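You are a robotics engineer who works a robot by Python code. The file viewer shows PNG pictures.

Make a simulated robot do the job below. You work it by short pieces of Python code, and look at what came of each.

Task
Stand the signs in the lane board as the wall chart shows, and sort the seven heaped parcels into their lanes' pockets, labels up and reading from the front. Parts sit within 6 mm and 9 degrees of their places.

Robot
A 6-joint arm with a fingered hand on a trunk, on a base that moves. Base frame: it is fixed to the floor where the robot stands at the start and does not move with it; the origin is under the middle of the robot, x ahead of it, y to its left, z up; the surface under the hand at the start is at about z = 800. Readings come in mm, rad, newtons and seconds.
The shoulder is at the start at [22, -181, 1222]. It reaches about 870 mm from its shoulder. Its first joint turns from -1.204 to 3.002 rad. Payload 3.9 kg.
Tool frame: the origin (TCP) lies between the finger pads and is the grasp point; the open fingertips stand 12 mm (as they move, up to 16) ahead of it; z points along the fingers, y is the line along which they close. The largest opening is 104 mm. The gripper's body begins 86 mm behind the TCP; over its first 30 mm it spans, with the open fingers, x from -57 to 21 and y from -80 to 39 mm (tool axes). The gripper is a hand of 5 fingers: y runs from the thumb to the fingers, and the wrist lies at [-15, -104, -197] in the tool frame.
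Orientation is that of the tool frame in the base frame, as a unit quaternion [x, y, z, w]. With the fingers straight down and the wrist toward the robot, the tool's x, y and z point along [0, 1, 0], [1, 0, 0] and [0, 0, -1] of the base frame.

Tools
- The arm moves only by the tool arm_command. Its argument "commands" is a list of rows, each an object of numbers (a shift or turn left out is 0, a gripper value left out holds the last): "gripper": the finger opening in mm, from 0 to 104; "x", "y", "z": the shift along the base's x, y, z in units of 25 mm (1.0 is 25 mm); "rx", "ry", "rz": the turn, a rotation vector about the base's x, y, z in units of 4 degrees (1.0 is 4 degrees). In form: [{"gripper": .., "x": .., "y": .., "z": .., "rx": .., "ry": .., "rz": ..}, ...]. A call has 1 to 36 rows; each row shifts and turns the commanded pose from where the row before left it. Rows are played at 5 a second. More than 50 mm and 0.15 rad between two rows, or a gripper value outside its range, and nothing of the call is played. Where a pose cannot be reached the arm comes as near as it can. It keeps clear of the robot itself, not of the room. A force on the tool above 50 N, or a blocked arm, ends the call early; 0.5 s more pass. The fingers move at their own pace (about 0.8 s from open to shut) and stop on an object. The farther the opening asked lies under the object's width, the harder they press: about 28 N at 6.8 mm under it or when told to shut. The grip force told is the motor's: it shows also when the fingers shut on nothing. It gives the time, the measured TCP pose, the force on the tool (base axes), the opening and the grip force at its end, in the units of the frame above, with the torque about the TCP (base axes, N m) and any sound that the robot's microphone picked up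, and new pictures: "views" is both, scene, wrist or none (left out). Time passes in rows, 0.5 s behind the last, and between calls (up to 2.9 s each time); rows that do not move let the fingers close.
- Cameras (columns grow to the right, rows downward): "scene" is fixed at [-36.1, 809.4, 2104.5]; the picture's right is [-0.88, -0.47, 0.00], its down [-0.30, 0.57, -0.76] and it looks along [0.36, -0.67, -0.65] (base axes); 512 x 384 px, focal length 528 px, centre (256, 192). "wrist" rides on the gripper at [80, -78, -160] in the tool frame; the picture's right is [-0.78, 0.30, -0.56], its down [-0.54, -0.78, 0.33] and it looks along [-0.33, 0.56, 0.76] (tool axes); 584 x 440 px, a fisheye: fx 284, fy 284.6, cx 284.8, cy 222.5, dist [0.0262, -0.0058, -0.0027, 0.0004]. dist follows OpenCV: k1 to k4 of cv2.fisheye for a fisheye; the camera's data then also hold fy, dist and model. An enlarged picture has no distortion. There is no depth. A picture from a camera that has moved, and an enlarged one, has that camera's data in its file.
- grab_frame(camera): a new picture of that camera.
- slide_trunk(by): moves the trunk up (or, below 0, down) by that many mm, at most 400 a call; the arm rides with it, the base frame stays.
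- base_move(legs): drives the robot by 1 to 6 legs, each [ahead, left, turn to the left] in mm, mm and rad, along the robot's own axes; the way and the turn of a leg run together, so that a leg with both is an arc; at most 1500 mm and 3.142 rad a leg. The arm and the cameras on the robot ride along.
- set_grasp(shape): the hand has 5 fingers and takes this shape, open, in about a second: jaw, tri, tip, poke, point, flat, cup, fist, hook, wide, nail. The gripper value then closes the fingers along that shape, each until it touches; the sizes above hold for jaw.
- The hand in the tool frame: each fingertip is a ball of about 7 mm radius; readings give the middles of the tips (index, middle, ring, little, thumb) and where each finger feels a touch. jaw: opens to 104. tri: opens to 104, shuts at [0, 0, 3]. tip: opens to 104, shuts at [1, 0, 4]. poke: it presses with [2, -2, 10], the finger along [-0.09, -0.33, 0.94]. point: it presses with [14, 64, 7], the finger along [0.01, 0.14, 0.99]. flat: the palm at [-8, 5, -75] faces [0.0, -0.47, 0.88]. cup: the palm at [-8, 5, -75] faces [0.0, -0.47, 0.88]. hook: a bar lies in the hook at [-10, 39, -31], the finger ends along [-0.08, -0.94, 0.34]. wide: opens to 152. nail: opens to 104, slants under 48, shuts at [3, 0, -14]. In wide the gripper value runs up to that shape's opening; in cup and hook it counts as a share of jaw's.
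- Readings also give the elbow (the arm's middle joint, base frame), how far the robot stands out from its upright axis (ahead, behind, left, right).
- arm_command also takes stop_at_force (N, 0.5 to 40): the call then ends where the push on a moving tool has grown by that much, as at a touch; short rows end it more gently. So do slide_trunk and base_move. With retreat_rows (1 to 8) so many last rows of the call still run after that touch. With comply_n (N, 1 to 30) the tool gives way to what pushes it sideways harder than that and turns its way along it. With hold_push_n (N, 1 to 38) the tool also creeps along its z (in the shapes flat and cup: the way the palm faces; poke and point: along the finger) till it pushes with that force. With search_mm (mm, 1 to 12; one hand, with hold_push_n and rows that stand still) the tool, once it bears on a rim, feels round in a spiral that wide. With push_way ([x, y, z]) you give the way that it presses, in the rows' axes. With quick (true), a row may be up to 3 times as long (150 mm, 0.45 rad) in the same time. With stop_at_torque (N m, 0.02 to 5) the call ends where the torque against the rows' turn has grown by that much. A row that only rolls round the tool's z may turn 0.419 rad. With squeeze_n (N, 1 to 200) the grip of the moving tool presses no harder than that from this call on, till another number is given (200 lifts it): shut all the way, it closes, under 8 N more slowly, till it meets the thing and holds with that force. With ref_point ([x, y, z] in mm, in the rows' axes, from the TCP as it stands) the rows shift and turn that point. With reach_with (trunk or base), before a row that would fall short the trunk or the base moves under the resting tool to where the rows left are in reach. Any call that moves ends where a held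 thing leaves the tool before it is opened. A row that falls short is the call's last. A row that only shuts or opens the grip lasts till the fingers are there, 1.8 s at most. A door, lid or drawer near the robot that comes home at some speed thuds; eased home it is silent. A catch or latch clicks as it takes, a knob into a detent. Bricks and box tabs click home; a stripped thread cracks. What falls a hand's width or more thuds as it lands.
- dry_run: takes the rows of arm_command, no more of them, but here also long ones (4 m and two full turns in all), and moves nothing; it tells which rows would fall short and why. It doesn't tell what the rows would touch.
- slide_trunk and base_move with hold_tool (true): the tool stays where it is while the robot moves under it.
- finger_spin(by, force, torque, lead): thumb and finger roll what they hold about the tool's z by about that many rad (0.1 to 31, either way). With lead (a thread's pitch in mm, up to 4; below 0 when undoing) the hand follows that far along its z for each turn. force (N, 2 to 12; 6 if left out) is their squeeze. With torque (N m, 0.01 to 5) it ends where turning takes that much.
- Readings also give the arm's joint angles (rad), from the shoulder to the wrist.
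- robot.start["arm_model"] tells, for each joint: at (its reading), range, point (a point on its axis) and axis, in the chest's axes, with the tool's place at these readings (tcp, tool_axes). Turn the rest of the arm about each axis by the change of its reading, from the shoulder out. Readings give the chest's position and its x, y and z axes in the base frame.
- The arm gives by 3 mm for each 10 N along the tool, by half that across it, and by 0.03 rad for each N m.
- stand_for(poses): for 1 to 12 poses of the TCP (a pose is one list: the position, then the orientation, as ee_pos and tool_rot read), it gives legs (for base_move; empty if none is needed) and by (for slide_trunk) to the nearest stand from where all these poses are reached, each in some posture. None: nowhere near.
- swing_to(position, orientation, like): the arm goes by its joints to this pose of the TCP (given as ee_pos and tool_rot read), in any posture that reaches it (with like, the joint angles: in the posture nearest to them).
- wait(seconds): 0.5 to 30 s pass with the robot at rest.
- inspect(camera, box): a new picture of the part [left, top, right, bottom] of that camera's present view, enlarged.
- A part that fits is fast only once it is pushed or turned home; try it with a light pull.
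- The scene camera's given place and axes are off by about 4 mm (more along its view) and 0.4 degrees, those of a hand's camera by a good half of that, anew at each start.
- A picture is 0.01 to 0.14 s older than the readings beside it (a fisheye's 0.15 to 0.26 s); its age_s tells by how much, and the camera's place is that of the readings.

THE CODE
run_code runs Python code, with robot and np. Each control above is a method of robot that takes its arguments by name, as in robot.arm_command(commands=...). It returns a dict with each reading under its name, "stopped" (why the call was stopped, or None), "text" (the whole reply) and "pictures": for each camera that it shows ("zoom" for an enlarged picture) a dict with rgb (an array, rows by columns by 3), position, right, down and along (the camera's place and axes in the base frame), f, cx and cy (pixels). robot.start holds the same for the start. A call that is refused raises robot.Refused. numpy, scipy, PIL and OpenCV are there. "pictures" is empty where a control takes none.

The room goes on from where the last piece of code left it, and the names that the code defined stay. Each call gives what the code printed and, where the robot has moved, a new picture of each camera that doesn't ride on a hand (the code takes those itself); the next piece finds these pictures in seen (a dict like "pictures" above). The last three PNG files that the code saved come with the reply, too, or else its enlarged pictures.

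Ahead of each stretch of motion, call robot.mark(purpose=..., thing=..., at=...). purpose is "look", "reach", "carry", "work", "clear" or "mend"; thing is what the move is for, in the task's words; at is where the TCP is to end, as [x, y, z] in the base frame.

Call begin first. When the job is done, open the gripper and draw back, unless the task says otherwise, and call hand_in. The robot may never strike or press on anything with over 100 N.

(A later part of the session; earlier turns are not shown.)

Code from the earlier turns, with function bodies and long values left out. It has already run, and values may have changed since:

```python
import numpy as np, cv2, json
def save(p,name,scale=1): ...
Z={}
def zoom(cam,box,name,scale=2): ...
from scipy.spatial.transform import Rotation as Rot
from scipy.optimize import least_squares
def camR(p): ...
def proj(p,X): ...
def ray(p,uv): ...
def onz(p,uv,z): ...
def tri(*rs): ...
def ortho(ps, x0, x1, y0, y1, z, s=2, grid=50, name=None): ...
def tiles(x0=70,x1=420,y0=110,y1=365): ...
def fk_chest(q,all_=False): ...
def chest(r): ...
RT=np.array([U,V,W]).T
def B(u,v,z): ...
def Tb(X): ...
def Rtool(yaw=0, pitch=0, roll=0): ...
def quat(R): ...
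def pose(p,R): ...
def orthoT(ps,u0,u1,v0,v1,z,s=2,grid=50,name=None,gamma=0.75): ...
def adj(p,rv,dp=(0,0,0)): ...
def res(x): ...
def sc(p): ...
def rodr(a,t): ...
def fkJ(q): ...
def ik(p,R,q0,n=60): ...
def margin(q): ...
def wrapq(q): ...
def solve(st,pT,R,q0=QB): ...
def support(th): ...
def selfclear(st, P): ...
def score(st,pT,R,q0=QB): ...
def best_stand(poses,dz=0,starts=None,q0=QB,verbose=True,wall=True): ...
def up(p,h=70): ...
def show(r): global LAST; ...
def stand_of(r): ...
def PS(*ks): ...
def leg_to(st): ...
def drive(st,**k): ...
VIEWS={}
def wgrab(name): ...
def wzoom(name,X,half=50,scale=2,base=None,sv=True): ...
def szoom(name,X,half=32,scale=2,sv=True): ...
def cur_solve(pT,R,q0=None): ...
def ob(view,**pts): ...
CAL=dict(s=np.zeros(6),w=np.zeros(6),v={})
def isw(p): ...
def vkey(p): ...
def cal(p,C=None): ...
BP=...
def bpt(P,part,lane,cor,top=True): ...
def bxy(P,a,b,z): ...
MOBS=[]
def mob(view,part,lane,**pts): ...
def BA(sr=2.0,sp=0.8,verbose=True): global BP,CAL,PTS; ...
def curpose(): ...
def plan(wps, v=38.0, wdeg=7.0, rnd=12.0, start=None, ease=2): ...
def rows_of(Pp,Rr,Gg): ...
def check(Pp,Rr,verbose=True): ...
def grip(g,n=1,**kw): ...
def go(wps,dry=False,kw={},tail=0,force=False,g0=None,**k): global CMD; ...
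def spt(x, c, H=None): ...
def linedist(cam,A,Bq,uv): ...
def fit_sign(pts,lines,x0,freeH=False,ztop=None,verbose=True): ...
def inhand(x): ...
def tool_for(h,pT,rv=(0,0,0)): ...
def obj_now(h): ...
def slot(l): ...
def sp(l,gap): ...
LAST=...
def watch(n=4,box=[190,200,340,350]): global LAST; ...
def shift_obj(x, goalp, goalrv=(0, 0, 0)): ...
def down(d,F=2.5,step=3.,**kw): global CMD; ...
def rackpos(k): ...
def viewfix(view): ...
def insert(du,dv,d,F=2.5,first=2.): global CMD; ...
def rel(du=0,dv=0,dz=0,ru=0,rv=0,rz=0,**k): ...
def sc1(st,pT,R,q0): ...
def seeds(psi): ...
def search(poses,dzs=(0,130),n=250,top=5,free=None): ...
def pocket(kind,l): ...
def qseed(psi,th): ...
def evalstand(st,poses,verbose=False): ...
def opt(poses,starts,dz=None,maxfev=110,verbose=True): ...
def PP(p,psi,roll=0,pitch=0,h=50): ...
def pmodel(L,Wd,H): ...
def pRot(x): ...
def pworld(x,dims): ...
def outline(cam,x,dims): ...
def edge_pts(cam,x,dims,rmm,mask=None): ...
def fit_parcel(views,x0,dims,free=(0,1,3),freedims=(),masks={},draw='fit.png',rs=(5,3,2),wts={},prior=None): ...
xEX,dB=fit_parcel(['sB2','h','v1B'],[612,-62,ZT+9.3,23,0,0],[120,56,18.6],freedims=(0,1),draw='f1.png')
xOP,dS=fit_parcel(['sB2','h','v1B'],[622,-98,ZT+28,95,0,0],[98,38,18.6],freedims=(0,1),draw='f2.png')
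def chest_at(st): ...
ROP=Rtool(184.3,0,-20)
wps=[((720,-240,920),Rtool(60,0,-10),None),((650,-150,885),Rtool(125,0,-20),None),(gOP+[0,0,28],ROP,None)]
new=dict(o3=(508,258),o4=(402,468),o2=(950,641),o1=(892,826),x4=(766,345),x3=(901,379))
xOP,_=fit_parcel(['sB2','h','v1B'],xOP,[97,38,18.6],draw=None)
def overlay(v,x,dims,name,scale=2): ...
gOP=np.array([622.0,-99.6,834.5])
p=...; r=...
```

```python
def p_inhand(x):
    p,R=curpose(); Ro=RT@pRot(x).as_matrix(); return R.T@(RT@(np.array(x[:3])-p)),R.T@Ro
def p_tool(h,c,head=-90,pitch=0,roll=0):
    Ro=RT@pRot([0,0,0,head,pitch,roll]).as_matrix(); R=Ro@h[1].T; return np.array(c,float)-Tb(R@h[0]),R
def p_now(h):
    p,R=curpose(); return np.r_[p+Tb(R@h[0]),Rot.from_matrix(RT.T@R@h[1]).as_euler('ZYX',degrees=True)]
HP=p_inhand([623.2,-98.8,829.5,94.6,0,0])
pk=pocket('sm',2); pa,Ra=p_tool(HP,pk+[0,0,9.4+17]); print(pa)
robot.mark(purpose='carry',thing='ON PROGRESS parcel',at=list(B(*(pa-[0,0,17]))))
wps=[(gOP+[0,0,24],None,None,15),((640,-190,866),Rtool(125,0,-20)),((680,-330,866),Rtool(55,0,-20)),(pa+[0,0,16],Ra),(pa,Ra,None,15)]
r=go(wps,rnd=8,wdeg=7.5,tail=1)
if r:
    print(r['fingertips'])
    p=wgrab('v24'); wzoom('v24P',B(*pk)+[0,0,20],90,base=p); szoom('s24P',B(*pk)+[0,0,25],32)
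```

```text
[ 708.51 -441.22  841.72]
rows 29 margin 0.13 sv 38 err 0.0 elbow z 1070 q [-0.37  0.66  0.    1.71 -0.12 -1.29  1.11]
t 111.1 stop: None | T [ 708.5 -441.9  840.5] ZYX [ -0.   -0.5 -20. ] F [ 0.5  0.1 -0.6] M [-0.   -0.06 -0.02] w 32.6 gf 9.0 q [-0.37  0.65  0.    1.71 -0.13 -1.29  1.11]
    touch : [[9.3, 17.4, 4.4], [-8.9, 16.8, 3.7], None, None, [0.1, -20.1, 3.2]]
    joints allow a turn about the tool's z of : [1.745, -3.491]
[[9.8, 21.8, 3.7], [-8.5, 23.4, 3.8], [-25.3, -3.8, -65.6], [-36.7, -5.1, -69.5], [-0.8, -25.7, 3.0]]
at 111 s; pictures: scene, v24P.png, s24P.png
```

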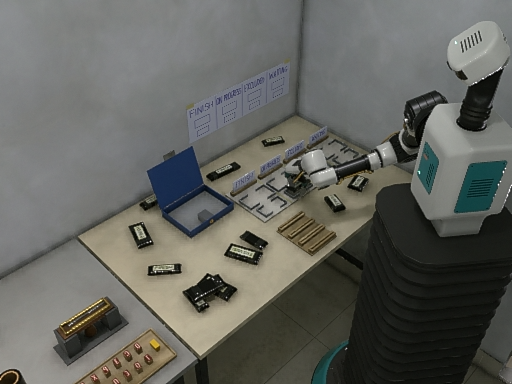

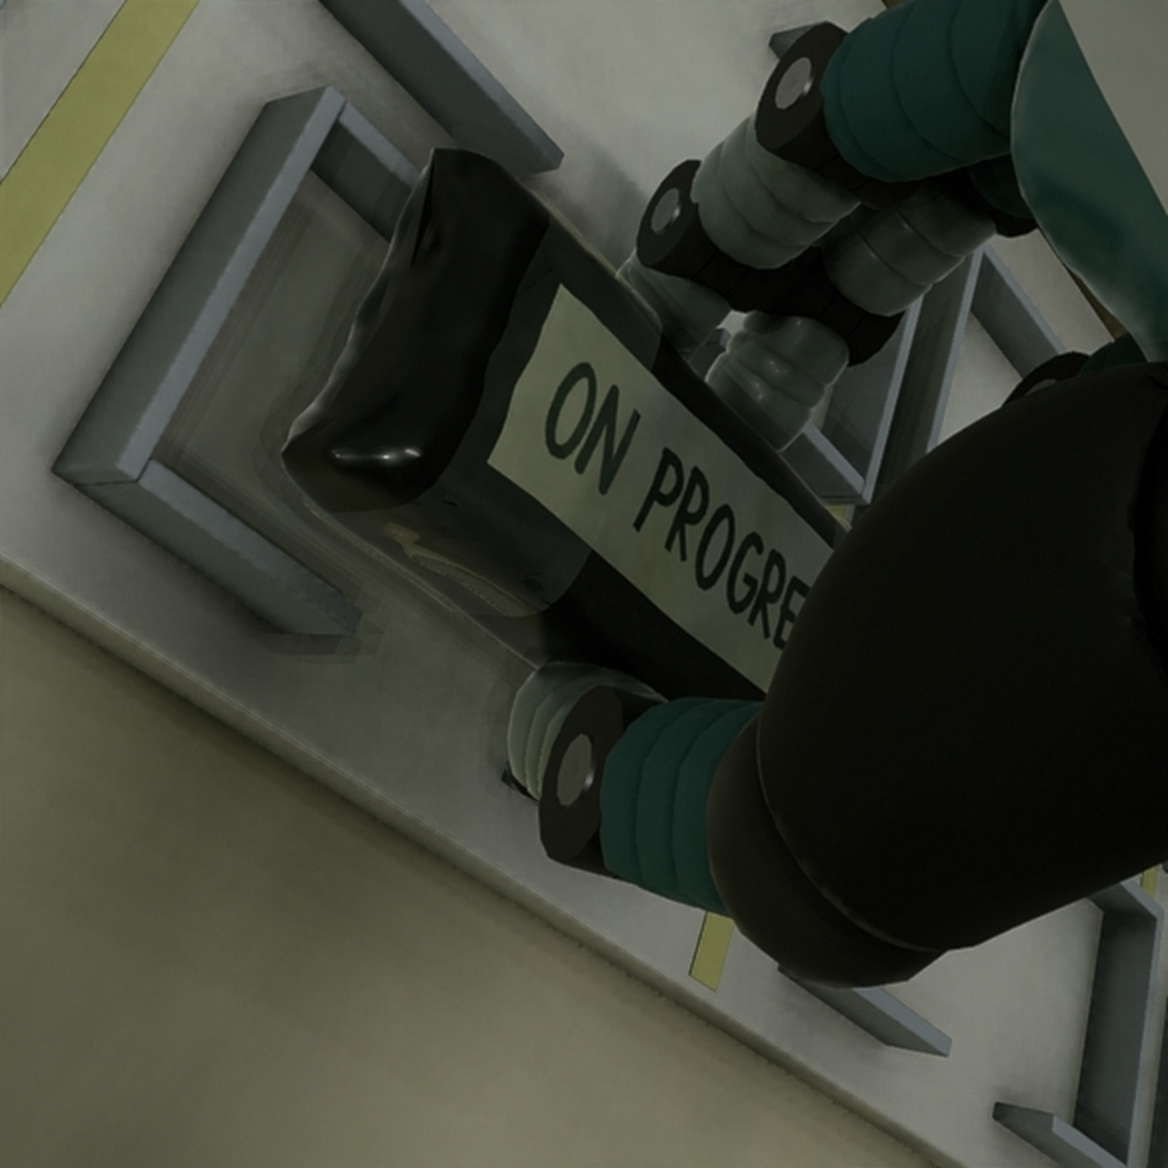

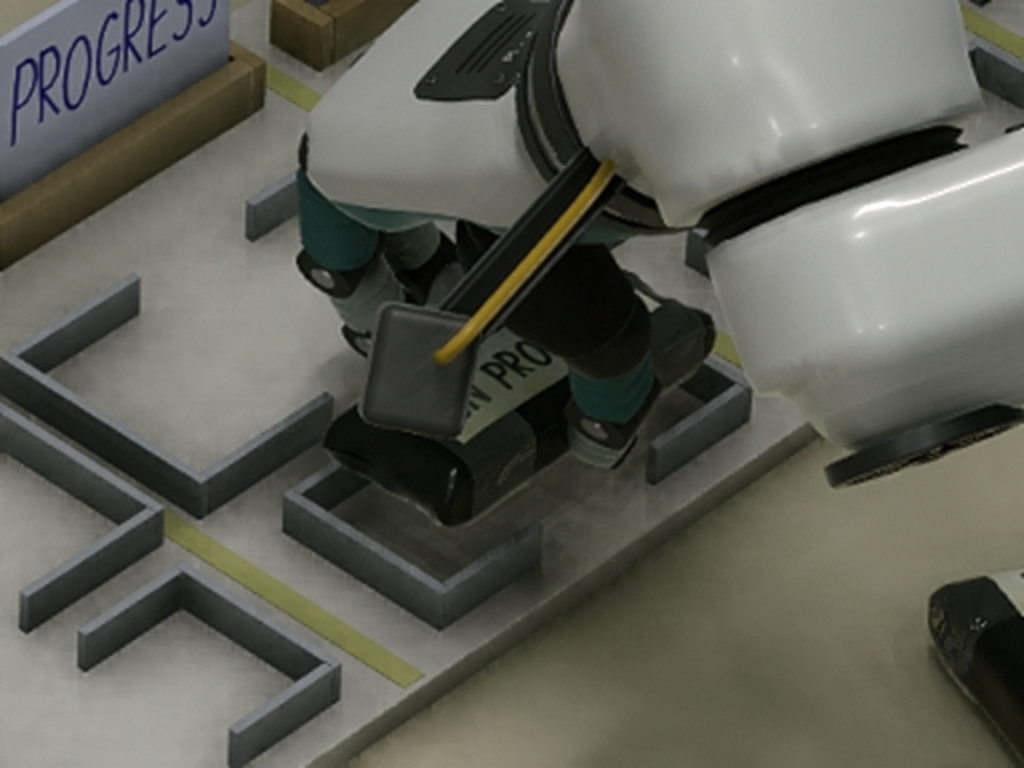

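```python
mob('v24P','sm',2,BL=(329,83),FL=(117,468),FLb=(51,467),BLb=(266,102)); mob('v24P','big',2,FR=(866,503)); mob('v24P','big',3,BL=(980,243)); viewfix('v24P')
xn=p_now(HP); print(xn)
x,_=fit_parcel(['v24P','s24P'],xn,[96,38,18.6],free=(0,1,3),draw='f1.png',rs=(4,3))
for k,uv in dict(o3=(561,283),o4=(486,461),t=(832,550),b=(766,691)).items(): print(k,Tb(onz(cal(Z['v24P']),np.array(uv)/2,xn[2]+9.5)).round(1))
print(pk)
```

```text
view [-0.54  0.41  5.91 -2.07 -3.26  1.12] res [ 0.7  1.1 -2.4 -0.7  1.1  2.6  3.5 -0.7 -1.1  2.6 -1.9 -6.3]
[ 707.29 -442.7   835.5   -89.71    0.08    0.09]
parcel [ 706.8 -440.5  835.5  -90.9    0.1    0.1] dims [96.  38.  18.6] n {'v24P': 12, 's24P': 41} mad 0.68
o3 [ 718.1 -410.1  845. ]
o4 [ 695.5 -410.   845. ]
t [ 719.2 -470.1  845. ]
b [ 697.1 -464.7  845. ]
[ 707.33 -442.06  810.32]
at 111 s; pictures: f1.png
```

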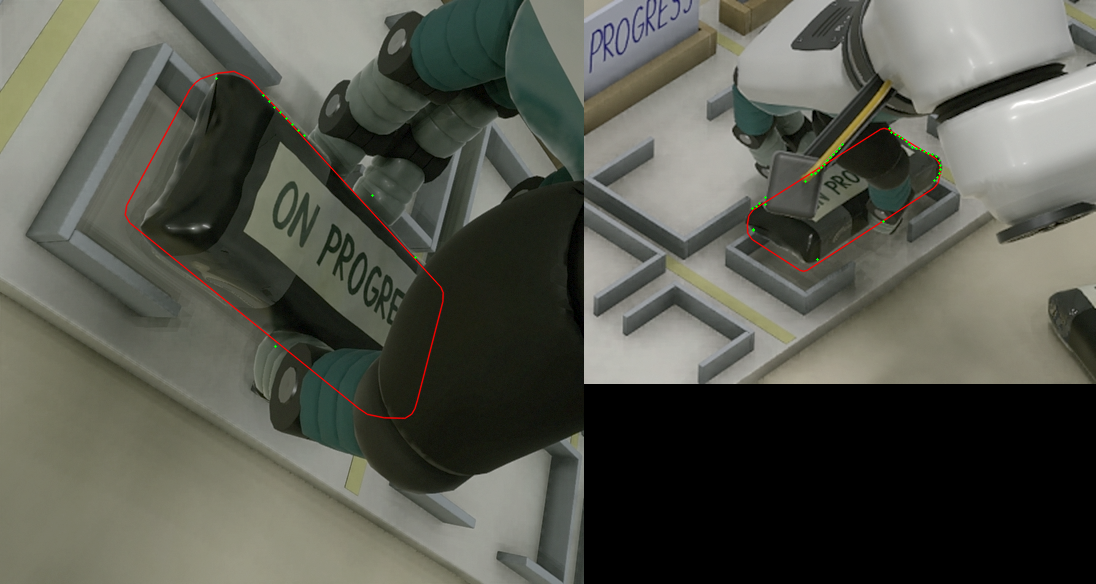

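```python
CAL['v'][vkey(Z['v24P'])]=np.zeros(6)
for m in MOBS:
    if m[0]=='v24P': print(m[1],(2*proj(cal(Z['v24P']),bpt(BP,*m[1]))).round(0),2*m[2])
mob('s24P','sm',2,BL=(284,494),FLb=(442,630),FR=(752,388)); mob('s24P','sm',1,BR=(182,567),FR=(341,667))
for m in MOBS:
    if m[0]=='s24P': print(m[1],(2*proj(cal(Z['s24P']),bpt(BP,*m[1]))).round(0),2*m[2])
print(tri(ray(cal(Z['v24P']),np.array((436,149))/2),ray(cal(Z['s24P']),np.array((325,441))/2)))
for a,b in (((436,149),(325,441)),((283,455),(452,526))): X,e=tri(ray(cal(Z['v24P']),np.array(a)/2),ray(cal(Z['s24P']),np.array(b)/2)); print(Tb(X),e,Tb(onz(cal(Z['v24P']),np.array(a)/2,835.5)),Tb(onz(cal(Z['s24P']),np.array(b)/2,835.5)))
print(Tb(onz(cal(Z['s24P']),np.array((712,345))/2,835.5)))
# label corners in the tool frame: at the grasp and now
for v,L in (('v23P',[(497,303),(420,492)]),('v24P',[(561,283),(486,461)])):
    c=cal(Z[v]); print(v,[ (Z[v]['R'].T@ray(c,np.array(uv)/2)[1]).round(4).tolist() for uv in L])
```

```text
('sm', 2, 'BL', True) [353. 105.] [329.  83.]
('sm', 2, 'FL', True) [144. 490.] [117. 468.]
('sm', 2, 'FL', False) [ 83. 494.] [ 51. 467.]
('sm', 2, 'BL', False) [294. 121.] [266. 102.]
('big', 2, 'FR', True) [880. 516.] [866. 503.]
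('big', 3, 'BL', True) [989. 240.] [980. 243.]
('sm', 2, 'BL', True) [283. 495.] [284. 494.]
('sm', 2, 'FL', False) [441. 630.] [442. 630.]
('sm', 2, 'FR', True) [752. 386.] [752. 388.]
('sm', 1, 'BR', True) [182. 562.] [182. 567.]
('sm', 1, 'FR', True) [342. 665.] [341. 667.]
(array([ 566.3 , -573.46,  854.54]), [0.6593837780254775, 0.6593837780254153])
[ 711.88 -377.87  854.54] [0.6593837780254775, 0.6593837780254153] [ 725.61 -390.19  835.5 ] [ 727.81 -395.5   835.5 ]
[ 684.65 -389.6   838.5 ] [1.7130680815950832, 1.7130680815951544] [ 686.94 -390.05  835.5 ] [ 686.11 -393.93  835.5 ]
[ 687.68 -487.68  835.5 ]
v23P [[-0.2928, 0.4973, 0.8167], [-0.312, 0.3954, 0.8639]]
v24P [[-0.2974, 0.4958, 0.8159], [-0.3151, 0.3916, 0.8645]]
at 111 s; pictures: none, as the robot has not moved
```

```python
p=wgrab('v25'); wzoom('v25P',B(*pk)+[0,0,20],90,base=p); print(p['position'],VIEWS['v24']['position'],p['along'],VIEWS['v24']['along'],p['age_s'])
print({k:(Z['v24P'][k],Z['v25P'][k]) for k in ('f','cx','cy')})
a=np.asarray(Z['v24P']['rgb']).astype(np.float32).mean(2); b=np.asarray(Z['v25P']['rgb']).astype(np.float32).mean(2)
print(cv2.phaseCorrelate(a[20:300,0:180],b[20:300,0:180]))
```

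```text
[ 508.2 -483.   962.4] [ 508.2 -483.   962.4] [ 0.36 -0.71 -0.6 ] [ 0.36 -0.71 -0.6 ] 0.193
{'f': (814.2, 814.2), 'cx': (339.8, 339.8), 'cy': (105.6, 105.6)}
((-0.0031559392352278337, -0.007018288722548505), 0.9958163808893274)
at 111 s; pictures: v25P.png
```

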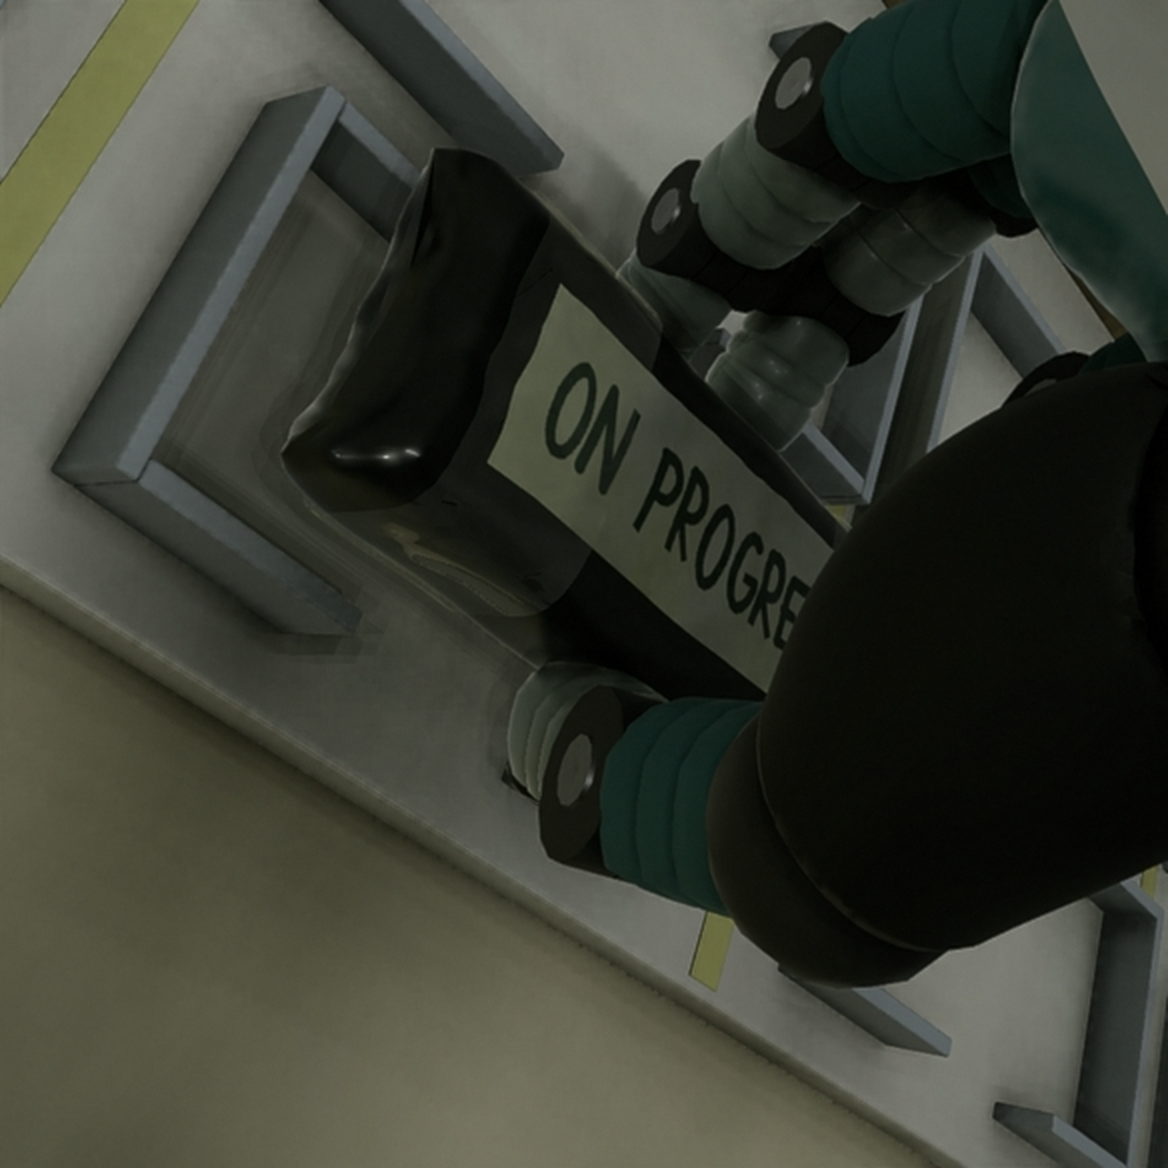

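```python
def viewfix(view,sr=2.,sp=.9):
    k=vkey(Z[view]); ms=[m for m in MOBS if isw(Z[m[0]]) and vkey(Z[m[0]])==k]
    def f(d):
        CAL['v'][k]=d; return np.r_[np.concatenate([(proj(cal(Z[m[0]]),bpt(BP,*m[1]))-m[2])/0.8 for m in ms]),d[:3]/sr,d[3:]/sp]
    s=least_squares(f,np.zeros(6),loss='soft_l1'); CAL['v'][k]=s.x; print('view rot(T)',Tb(s.x[:3]),'shift(T)',Tb(s.x[3:]),'res',np.round(s.fun[:-6],1))
mob('v24P','sm',3,BR=(1167,915))
viewfix('v24P',20,10)
print({k:round(float(v),2) for k,v in BP.items()})
im=np.ascontiguousarray((255*(np.asarray(Z['v24P']['rgb'])/255.)**.6).astype(np.uint8)); c=cal(Z['v24P'])
for part in ('sm','big'):
    for l in (2,3):
        V=proj(c,np.array([bpt(BP,part,l,k) for k in('BL','BR','FR','FL')])); cv2.polylines(im,[(V*16).astype(np.int32)],True,(255,0,0),1,cv2.LINE_AA,4)
save(dict(rgb=im),'f1.png',2)
```

```text
view rot(T) [ 8.88 -3.35  7.49] shift(T) [-1.99 -5.15  2.16] res [-0.6  0.7 -3.  -2.5  1.   1.4  2.6 -0.6  0.6  2.2 -0.6 -6.3 -0.2  0. ]
{'u0': 857.23, 'v0': -514.35, 'yaw': 0.04, 'zt': 810.32, 'pitch': 144.77, 'Ls': 124.01, 'Ws': 17.43, 'Hs': 14.05, 'ab': -74.98, 'Lb': 132.12, 'Wb': 66.97, 'hw': 10.52, 'as_': -149.86, 'Lm': 110.11, 'Wm': 50.87}
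at 111 s; pictures: f1.png
```

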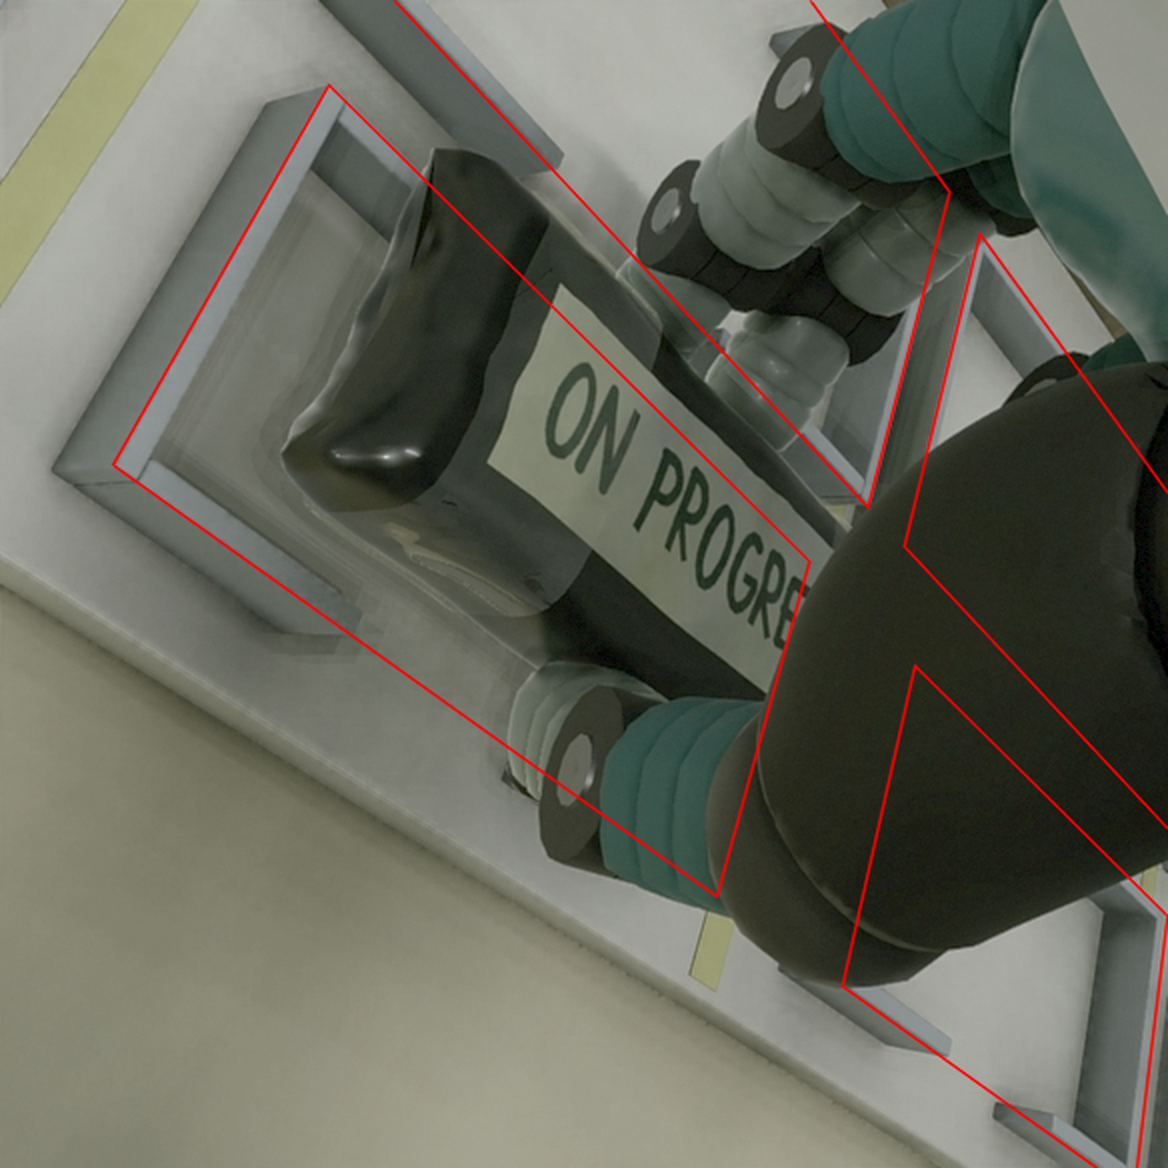

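```python
CAL['v'][vkey(Z['v23P'])]=CAL['v'][vkey(Z['v22P'])]
for v,z,L in (('v22P',829.5,[(155,455),(362,99)]),('v23P',829.5,[(198,480),(362,157)]),('v24P',836.8,[(283,455),(436,149)])):
    print(v,[Tb(onz(cal(Z[v]),np.array(uv)/2,z)).round(1).tolist() for uv in L])
for v,z,L in (('v22P',839,[(508,258),(402,468)]),('v23P',839,[(497,303),(420,492)]),('v24P',846.3,[(561,283),(486,461)])):
    print(v,[Tb(onz(cal(Z[v]),np.array(uv)/2,z)).round(1).tolist() for uv in L])
print([Tb(onz(cal(Z['sB']),np.array(uv)/2,829.5)).round(1).tolist() for uv in [(323,440),(448,535),(757,275)]])
Rl=Rot.from_quat(LAST['tool_rot']).as_matrix(); el=np.array(LAST['ee_pos'])
print(2*proj(cal(Z['s24P']),el+Rl@np.array(LAST['fingertips'][4])))
```

```text
v22P [[645.3, -148.6, 829.5], [607.9, -151.3, 829.5]]
v23P [[648.0, -150.0, 829.5], [610.7, -152.7, 829.5]]
v24P [[686.1, -393.8, 836.8], [725.0, -393.8, 836.8]]
v22P [[614.5, -135.5, 839.0], [636.4, -133.9, 839.0]]
v23P [[617.4, -136.7, 839.0], [638.8, -134.8, 839.0]]
v24P [[717.0, -409.5, 846.3], [694.6, -409.4, 846.3]]
[[636.4, -49.6, 829.5], [598.0, -49.6, 829.5], [606.7, -150.1, 829.5]]
[605.79 429.71]
at 111 s; pictures: none, as the robot has not moved
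```

```python
r=show(robot.arm_command(commands=[rel(du=1.0,dv=1.7,dz=-1.5),rel(du=0.5,dv=0.8,dz=-3)]+[rel(dz=-3.7)]*4,stop_at_force=2.5)); CMD=None
p=wgrab('v26'); wzoom('v26P',B(*pk)+[0,0,10],90,base=p); szoom('s26P',B(*pk)+[0,0,15],32,scale=1)
```

```text
t 113.1 stop: stopped in row 6: the force on the tool changed by as much as was asked; the commanded pose now lies on the row's line, as far along as the tool got | T [ 709.7 -438.8  823.8] ZYX [ -0.   -0.6 -19.9] F [0.1 0.3 1.1] M [-0.01 -0.01  0.01] w 32.7 gf 9.1 q [-0.34  0.61  0.    1.65 -0.17 -1.25  1.09]
    touch : [[9.8, 18.0, 5.2], [-9.0, 17.2, 4.1], None, None, [-0.2, -21.3, 3.2]]
    joints allow a turn about the tool's z of : [2.269, -2.967]
    stopped in row 6 : the force on the tool changed by as much as was asked; the commanded pose now lies on the row's line, as far along as the tool got
at 113 s; pictures: scene, v26P.png, s26P.png
```

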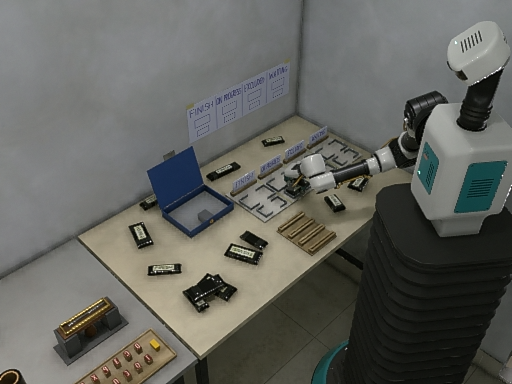

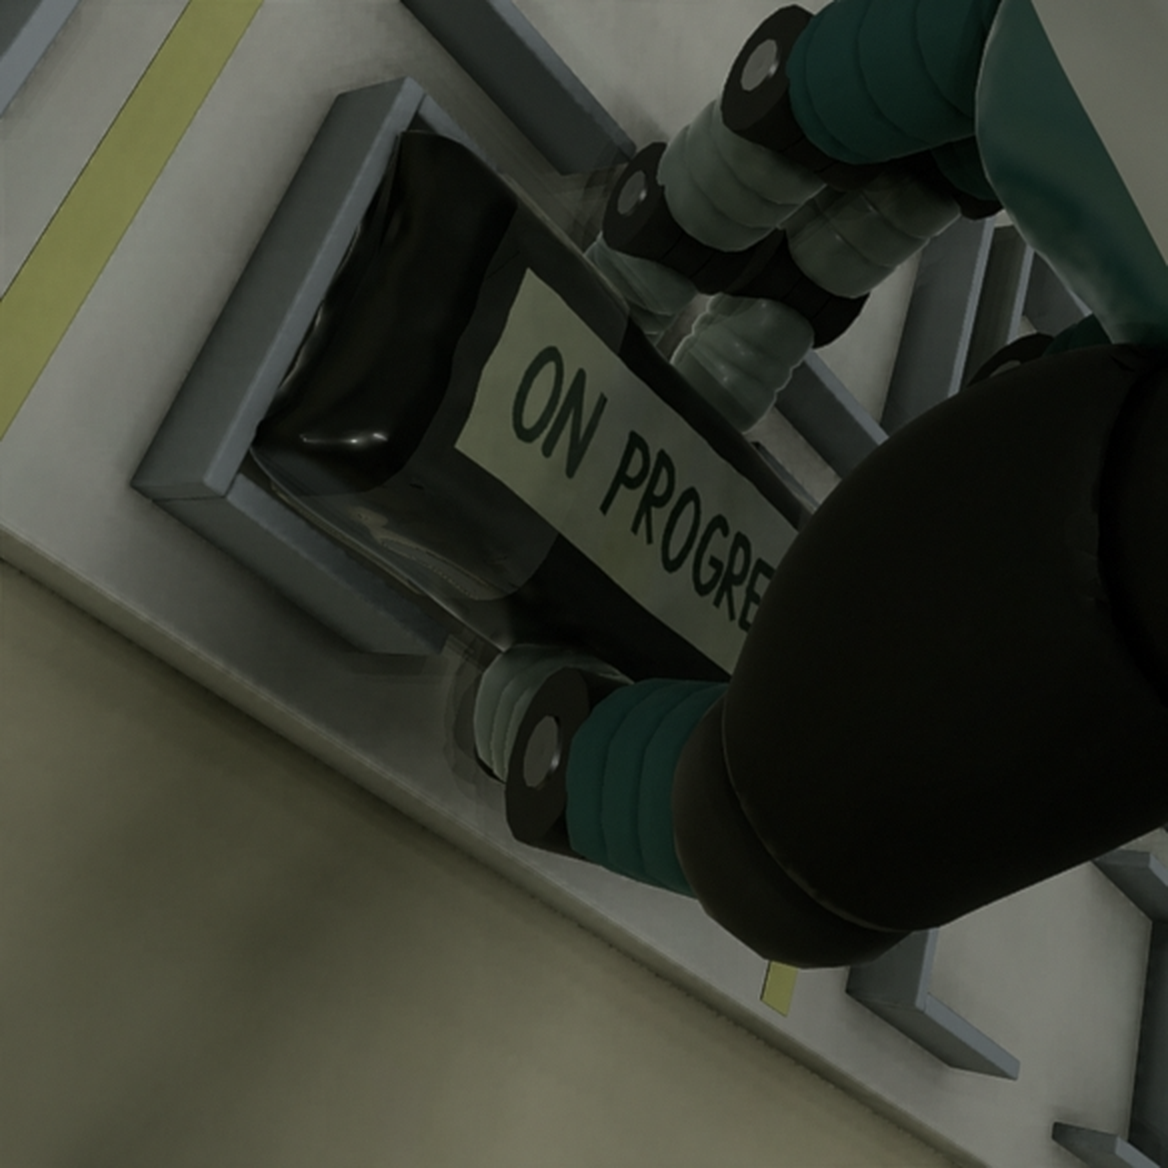

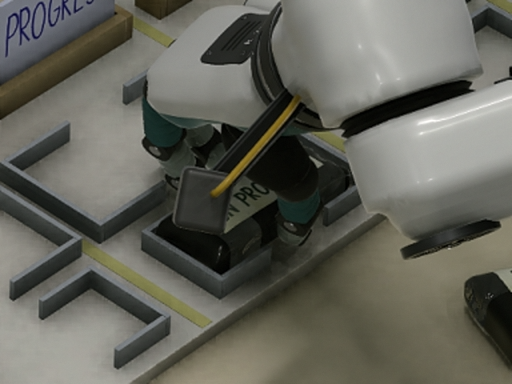

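```python
robot.mark(purpose='clear',thing='ON PROGRESS parcel',at=list(B(708,-440,865)))
grip(48,1)
szoom('sB3',B(610,-85,810),32)
xEX,dB=fit_parcel(['sB3'],xEX,[118,55,18.6],freedims=(0,1),draw='f1.png')
xBS,d_=fit_parcel(['sB3'],[632,-130,810.6,4,0,0],[97,38,18.6],freedims=(0,1),draw='f2.png',rs=(8,5,3,2))
```

```text
t 114.4 stop: None | T [ 709.7 -439.1  823.4] ZYX [ -0.   -0.5 -20. ] F [-0.1 -0.6  1.5] M [ 0.04  0.01 -0.01] w 49.7 gf 0.1 q [-0.34  0.61  0.    1.65 -0.17 -1.25  1.09]
    mean force : [0.03, 0.02, 0.19]
    joints allow a turn about the tool's z of : [2.269, -2.967]
[[8.8, 32.8, 4.4], [-8.5, 30.9, 4.3], [-25.1, -5.9, -57.1], [-35.4, -9.2, -63.4], [0.3, -32.2, 3.0]]
parcel [609.2 -60.5 810.6  23.5   0.    0. ] dims [118.2  55.2  18.6] n {'sB3': 155} mad 0.2
parcel [ 630.7 -130.2  810.6    6.6    0.     0. ] dims [96.3 40.  18.6] n {'sB3': 102} mad 0.24
at 114 s; pictures: scene, sB3.png, f1.png, f2.png
```

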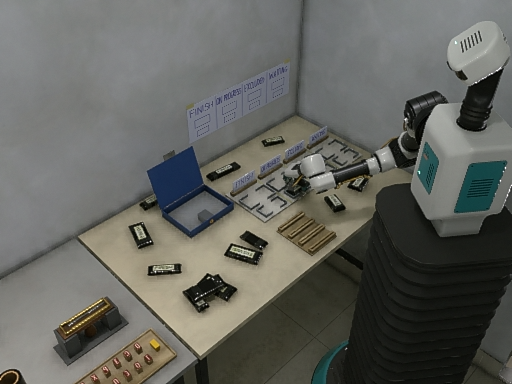

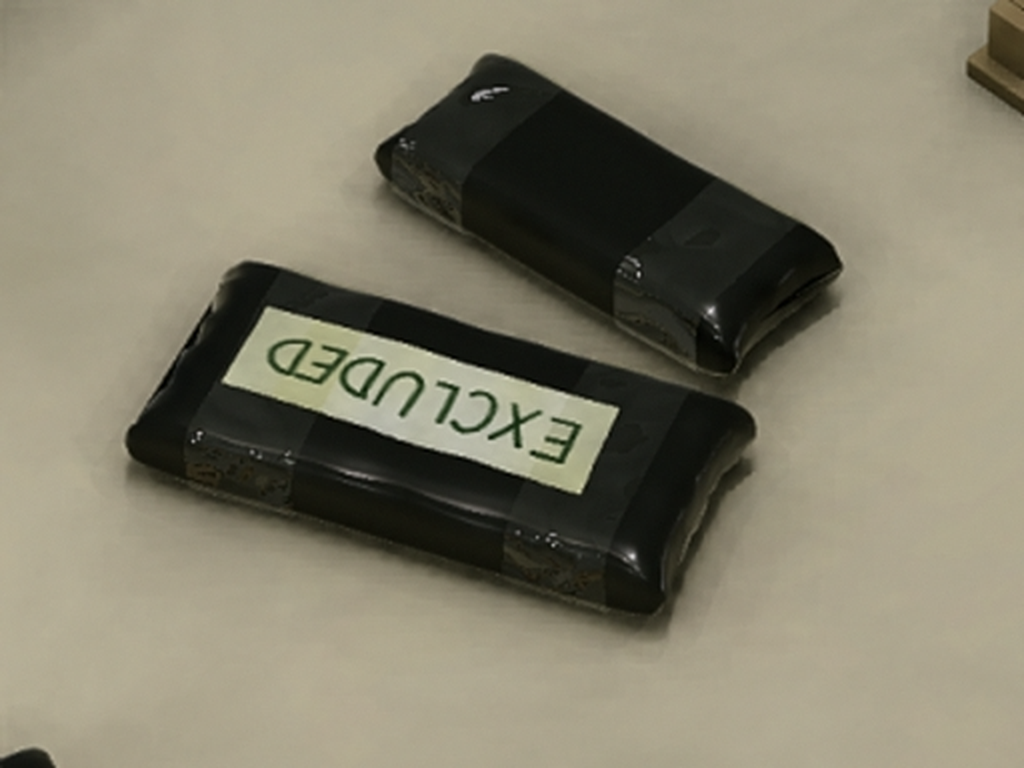

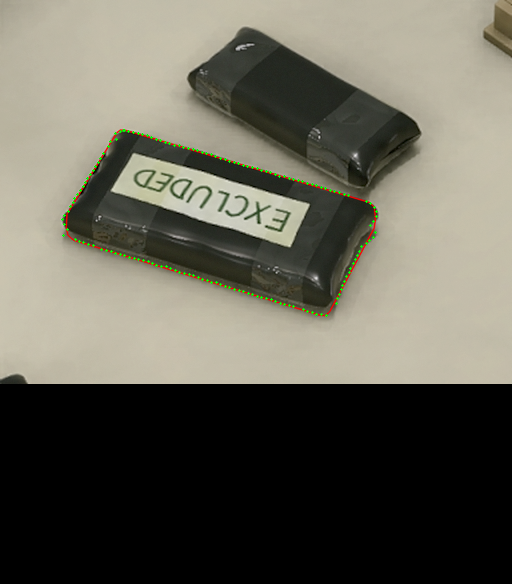

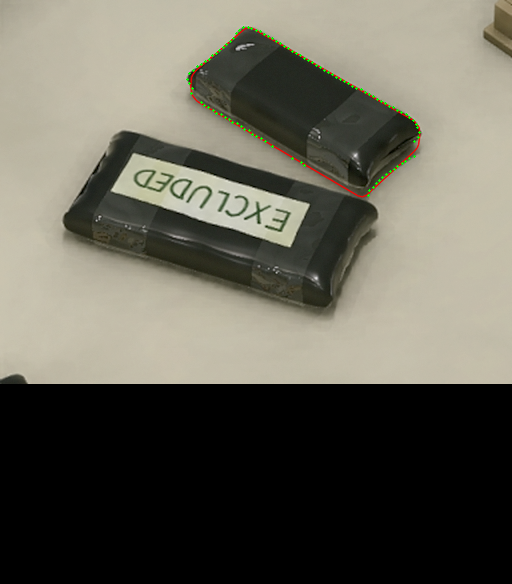

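```python
E4=np.array([Tb(onz(cal(Z['sB3']),np.array(uv)/2,810.6)) for uv in [(126,440),(243,263),(756,425),(660,611)]]); print(E4.round(1),E4.mean(0))
def grasp_pose(x,roll,h=14.2,flip=False,along=0.):
    psi=x[3]+90+(180 if flip else 0); psi=(psi+150)%360-150; R=Rtool(psi,0,roll)
    mid=Tb(R@np.array([0.3,-1.0,3.6])); d=np.array([np.cos(np.radians(x[3])),np.sin(np.radians(x[3])),0])
    p=np.array([x[0]-mid[0],x[1]-mid[1],x[2]-9.3+h])+along*d; return p,R,psi
xEX=np.array([609.3,-61.2,810.6,23.5,0,0])
for roll in (-15,-20):
    g,Rg,psi=grasp_pose(xEX,roll); pk=pocket('big',3); Rp=Rtool(0,0,roll); p0,Rn=curpose()
    Pp,Rr,Gg=plan([(g+[0,0,45],Rg),((700,-300,862),Rtool(50,0,roll)),((790,-480,858),Rp),(pk+[0,0,36],Rp),(pk+[0,0,14],Rp)],start=(g,Rg))
    q=np.array([0.3,0.15,0,1.4,0.65,-1.2,-1.3]); out=[]
    for p_,R__ in zip(Pp,Rr):
        q,e,P,sv=cur_solve(p_,R__.as_matrix(),q); out.append((round(e),round(margin(q),2),round(sv),round(selfclear(stand_of(LAST),P))))
    print(roll,g,np.array(out).min(0),np.array(out).max(0),q)
```

```text
[[ 655.3  -14.   810.6]
 [ 676.   -66.   810.6]
 [ 566.5 -110.6  810.6]
 [ 543.9  -60.   810.6]] [610.41 -62.67 810.6 ]
-15 [608.31 -60.54 815.5 ] [ 0.    0.42 40.   76.  ] [  0.     0.78  98.   336.  ] [-0.66  1.03  0.    1.39  0.17 -0.71  1.37]
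-20 [608.03 -60.66 815.5 ] [ 0.    0.52 50.   67.  ] [  0.     0.85  95.   318.  ] [-0.58  0.98  0.    1.38  0.13 -0.82  1.27]
at 114 s; pictures: none, as the robot has not moved
```

```python
xEX=np.array([609.8,-61.6,810.6,23.5,0,0]); g,Rg,psi=grasp_pose(xEX,-15)
robot.mark(purpose='reach',thing='EXCLUDED parcel',at=list(B(*g)))
p0,_=curpose()
r=go([(p0+[0,0,36],None,None,20),((665,-260,866),Rtool(55,0,-17),66),(g+[0,0,42],Rg,66),(g+[0,0,26],Rg,66,18)],rnd=10,wdeg=8)
if r:
    p=wgrab('v27'); wzoom('v27P',B(*xEX[:3]),90,base=p)
    x,_=fit_parcel(['v27P'],xEX,dB,draw='f1.png',rs=(4,3,2))
    szoom('s27P',B(*pocket('sm',2)),26)
```

```text
rows 18 margin 0.57 sv 74 err 0.1 elbow z 1029 q [ 0.25  0.17  0.    1.5   0.64 -1.24 -1.19]
t 119.0 stop: None | T [607.9 -59.8 841.8] ZYX [113.2   0.2 -15.1] F [0.2 0.3 0. ] M [ 0.03 -0.01 -0.02] w 65.4 gf 0.1 q [ 0.24  0.17  0.    1.52  0.63 -1.24 -1.18]
    joints allow a turn about the tool's z of : [0.873, -1.92]
parcel [610.7 -66.5 810.6  23.5   0.    0. ] dims [118.2  55.2  18.6] n {'v27P': 60} mad 0.51
at 119 s; pictures: scene, v27P.png, f1.png, s27P.png
```

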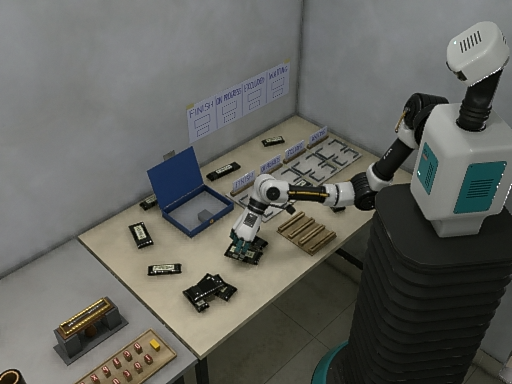

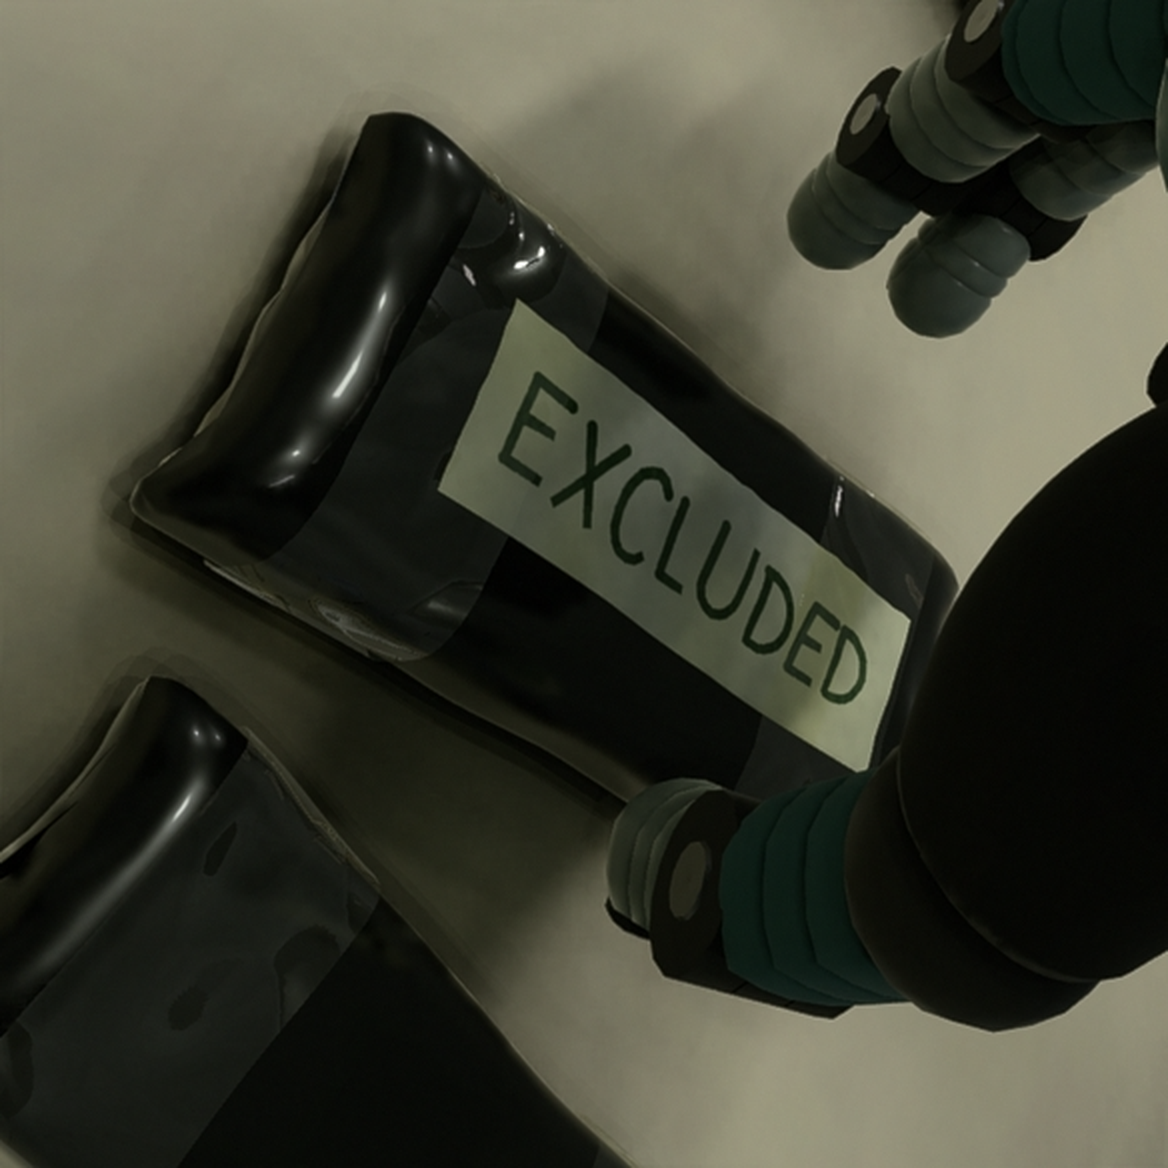

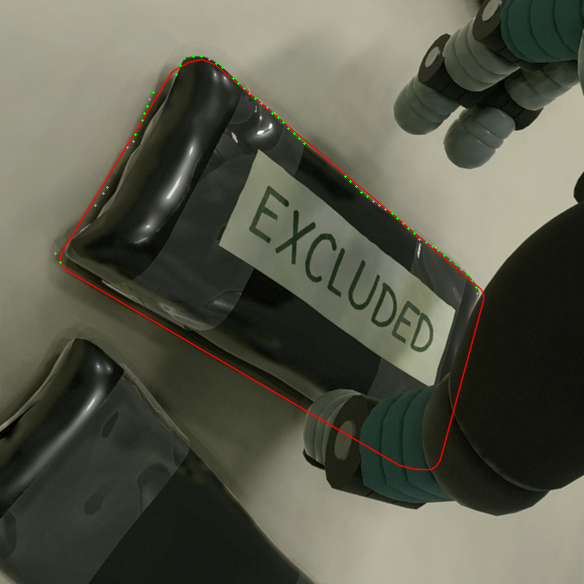

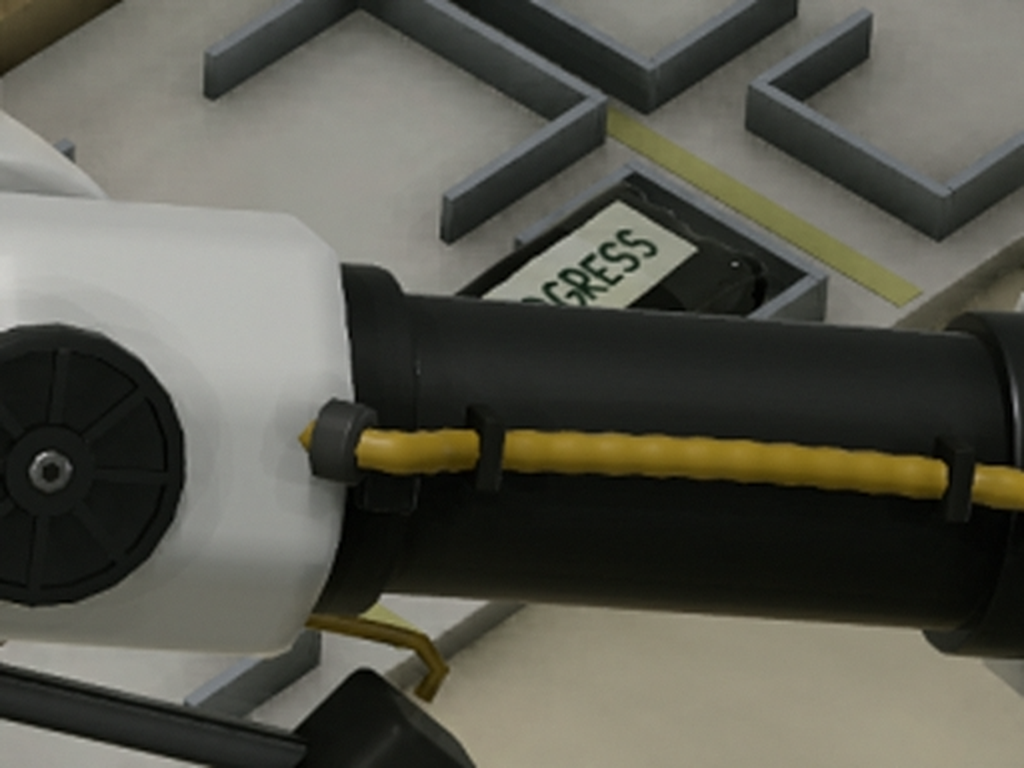

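```python
def cmp_pts(wv,wp,sv_,sp_,z):
    a=np.array([Tb(onz(cal(Z[wv]),np.array(uv)/2,z)) for uv in wp]); b=np.array([Tb(onz(cal(Z[sv_]),np.array(uv)/2,z)) for uv in sp_])
    print(np.c_[a[:,:2],b[:,:2],(a-b)[:,:2]].round(1).tolist()); print('mean wrist-scene',(a-b).mean(0)[:2]); return (a-b).mean(0)
d=cmp_pts('v27P',[(517,297),(438,489),(910,620)],'sB3',[(581,494),(620,408),(221,381)],819.4)
cmp_pts('v27P',[(385,113),(133,505),(155,677)],'sB3',[(660,611),(756,425),(730,372)],811)
```

```text
[[571.7, -66.5, 572.3, -65.4, -0.7, -1.1], [583.5, -88.9, 583.9, -88.0, -0.5, -0.9], [646.8, -34.9, 647.5, -34.0, -0.8, -0.9]]
mean wrist-scene [-0.63 -0.98]
[[545.8, -63.6, 543.6, -59.8, 2.2, -3.8], [566.1, -114.1, 566.3, -110.3, -0.1, -3.7], [581.6, -121.8, 580.8, -117.2, 0.9, -4.6]]
mean wrist-scene [ 0.97 -4.04]
at 119 s; pictures: none, as the robot has not moved
```

```python
xEX=np.array([610.0,-63.5,810.6,23.5,0,0]); g,Rg,psi=grasp_pose(xEX,-15)
r=go([(g+[0,0,18],Rg),(g,Rg)],v=12,rnd=3,kw=dict(stop_at_force=3))
if not r['stopped']:
    r=grip(40,2,squeeze_n=9)
    p=wgrab('v28'); wzoom('v28P',B(*xEX[:3]),95,base=p)
```

```text
rows 4 margin 0.57 sv 94 err 0.1 elbow z 1038 q [ 0.25  0.17  0.    1.42  0.65 -1.17 -1.25]
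t 120.6 stop: None | T [608.5 -61.9 815.9] ZYX [113.2   0.2 -15.1] F [-0.7 -0.   0. ] M [-0.02  0.04  0.  ] w 65.4 gf 0.1 q [ 0.24  0.16  0.    1.44  0.64 -1.18 -1.23]
    joints allow a turn about the tool's z of : [0.873, -2.094]
t 121.9 stop: None | T [608.7 -61.8 816.1] ZYX [113.2   0.2 -15.1] F [-0.4 -0.4  0. ] M [ 0.01  0.   -0.03] w 48.4 gf 8.9 q [ 0.25  0.16  0.    1.44  0.64 -1.18 -1.23]
    mean force : [0.0, 0.13, -0.02]
    touch : [[8.3, 25.3, 3.6], [-9.2, 25.9, 4.4], None, None, [-0.1, -27.1, 4.5]]
    joints allow a turn about the tool's z of : [0.873, -2.094]
[[8.3, 30.8, 4.1], [-8.3, 31.5, 3.9], [-24.4, -6.6, -62.1], [-36.6, -7.9, -68.4], [0.1, -31.9, 3.1]]
at 122 s; pictures: scene, v28P.png
```

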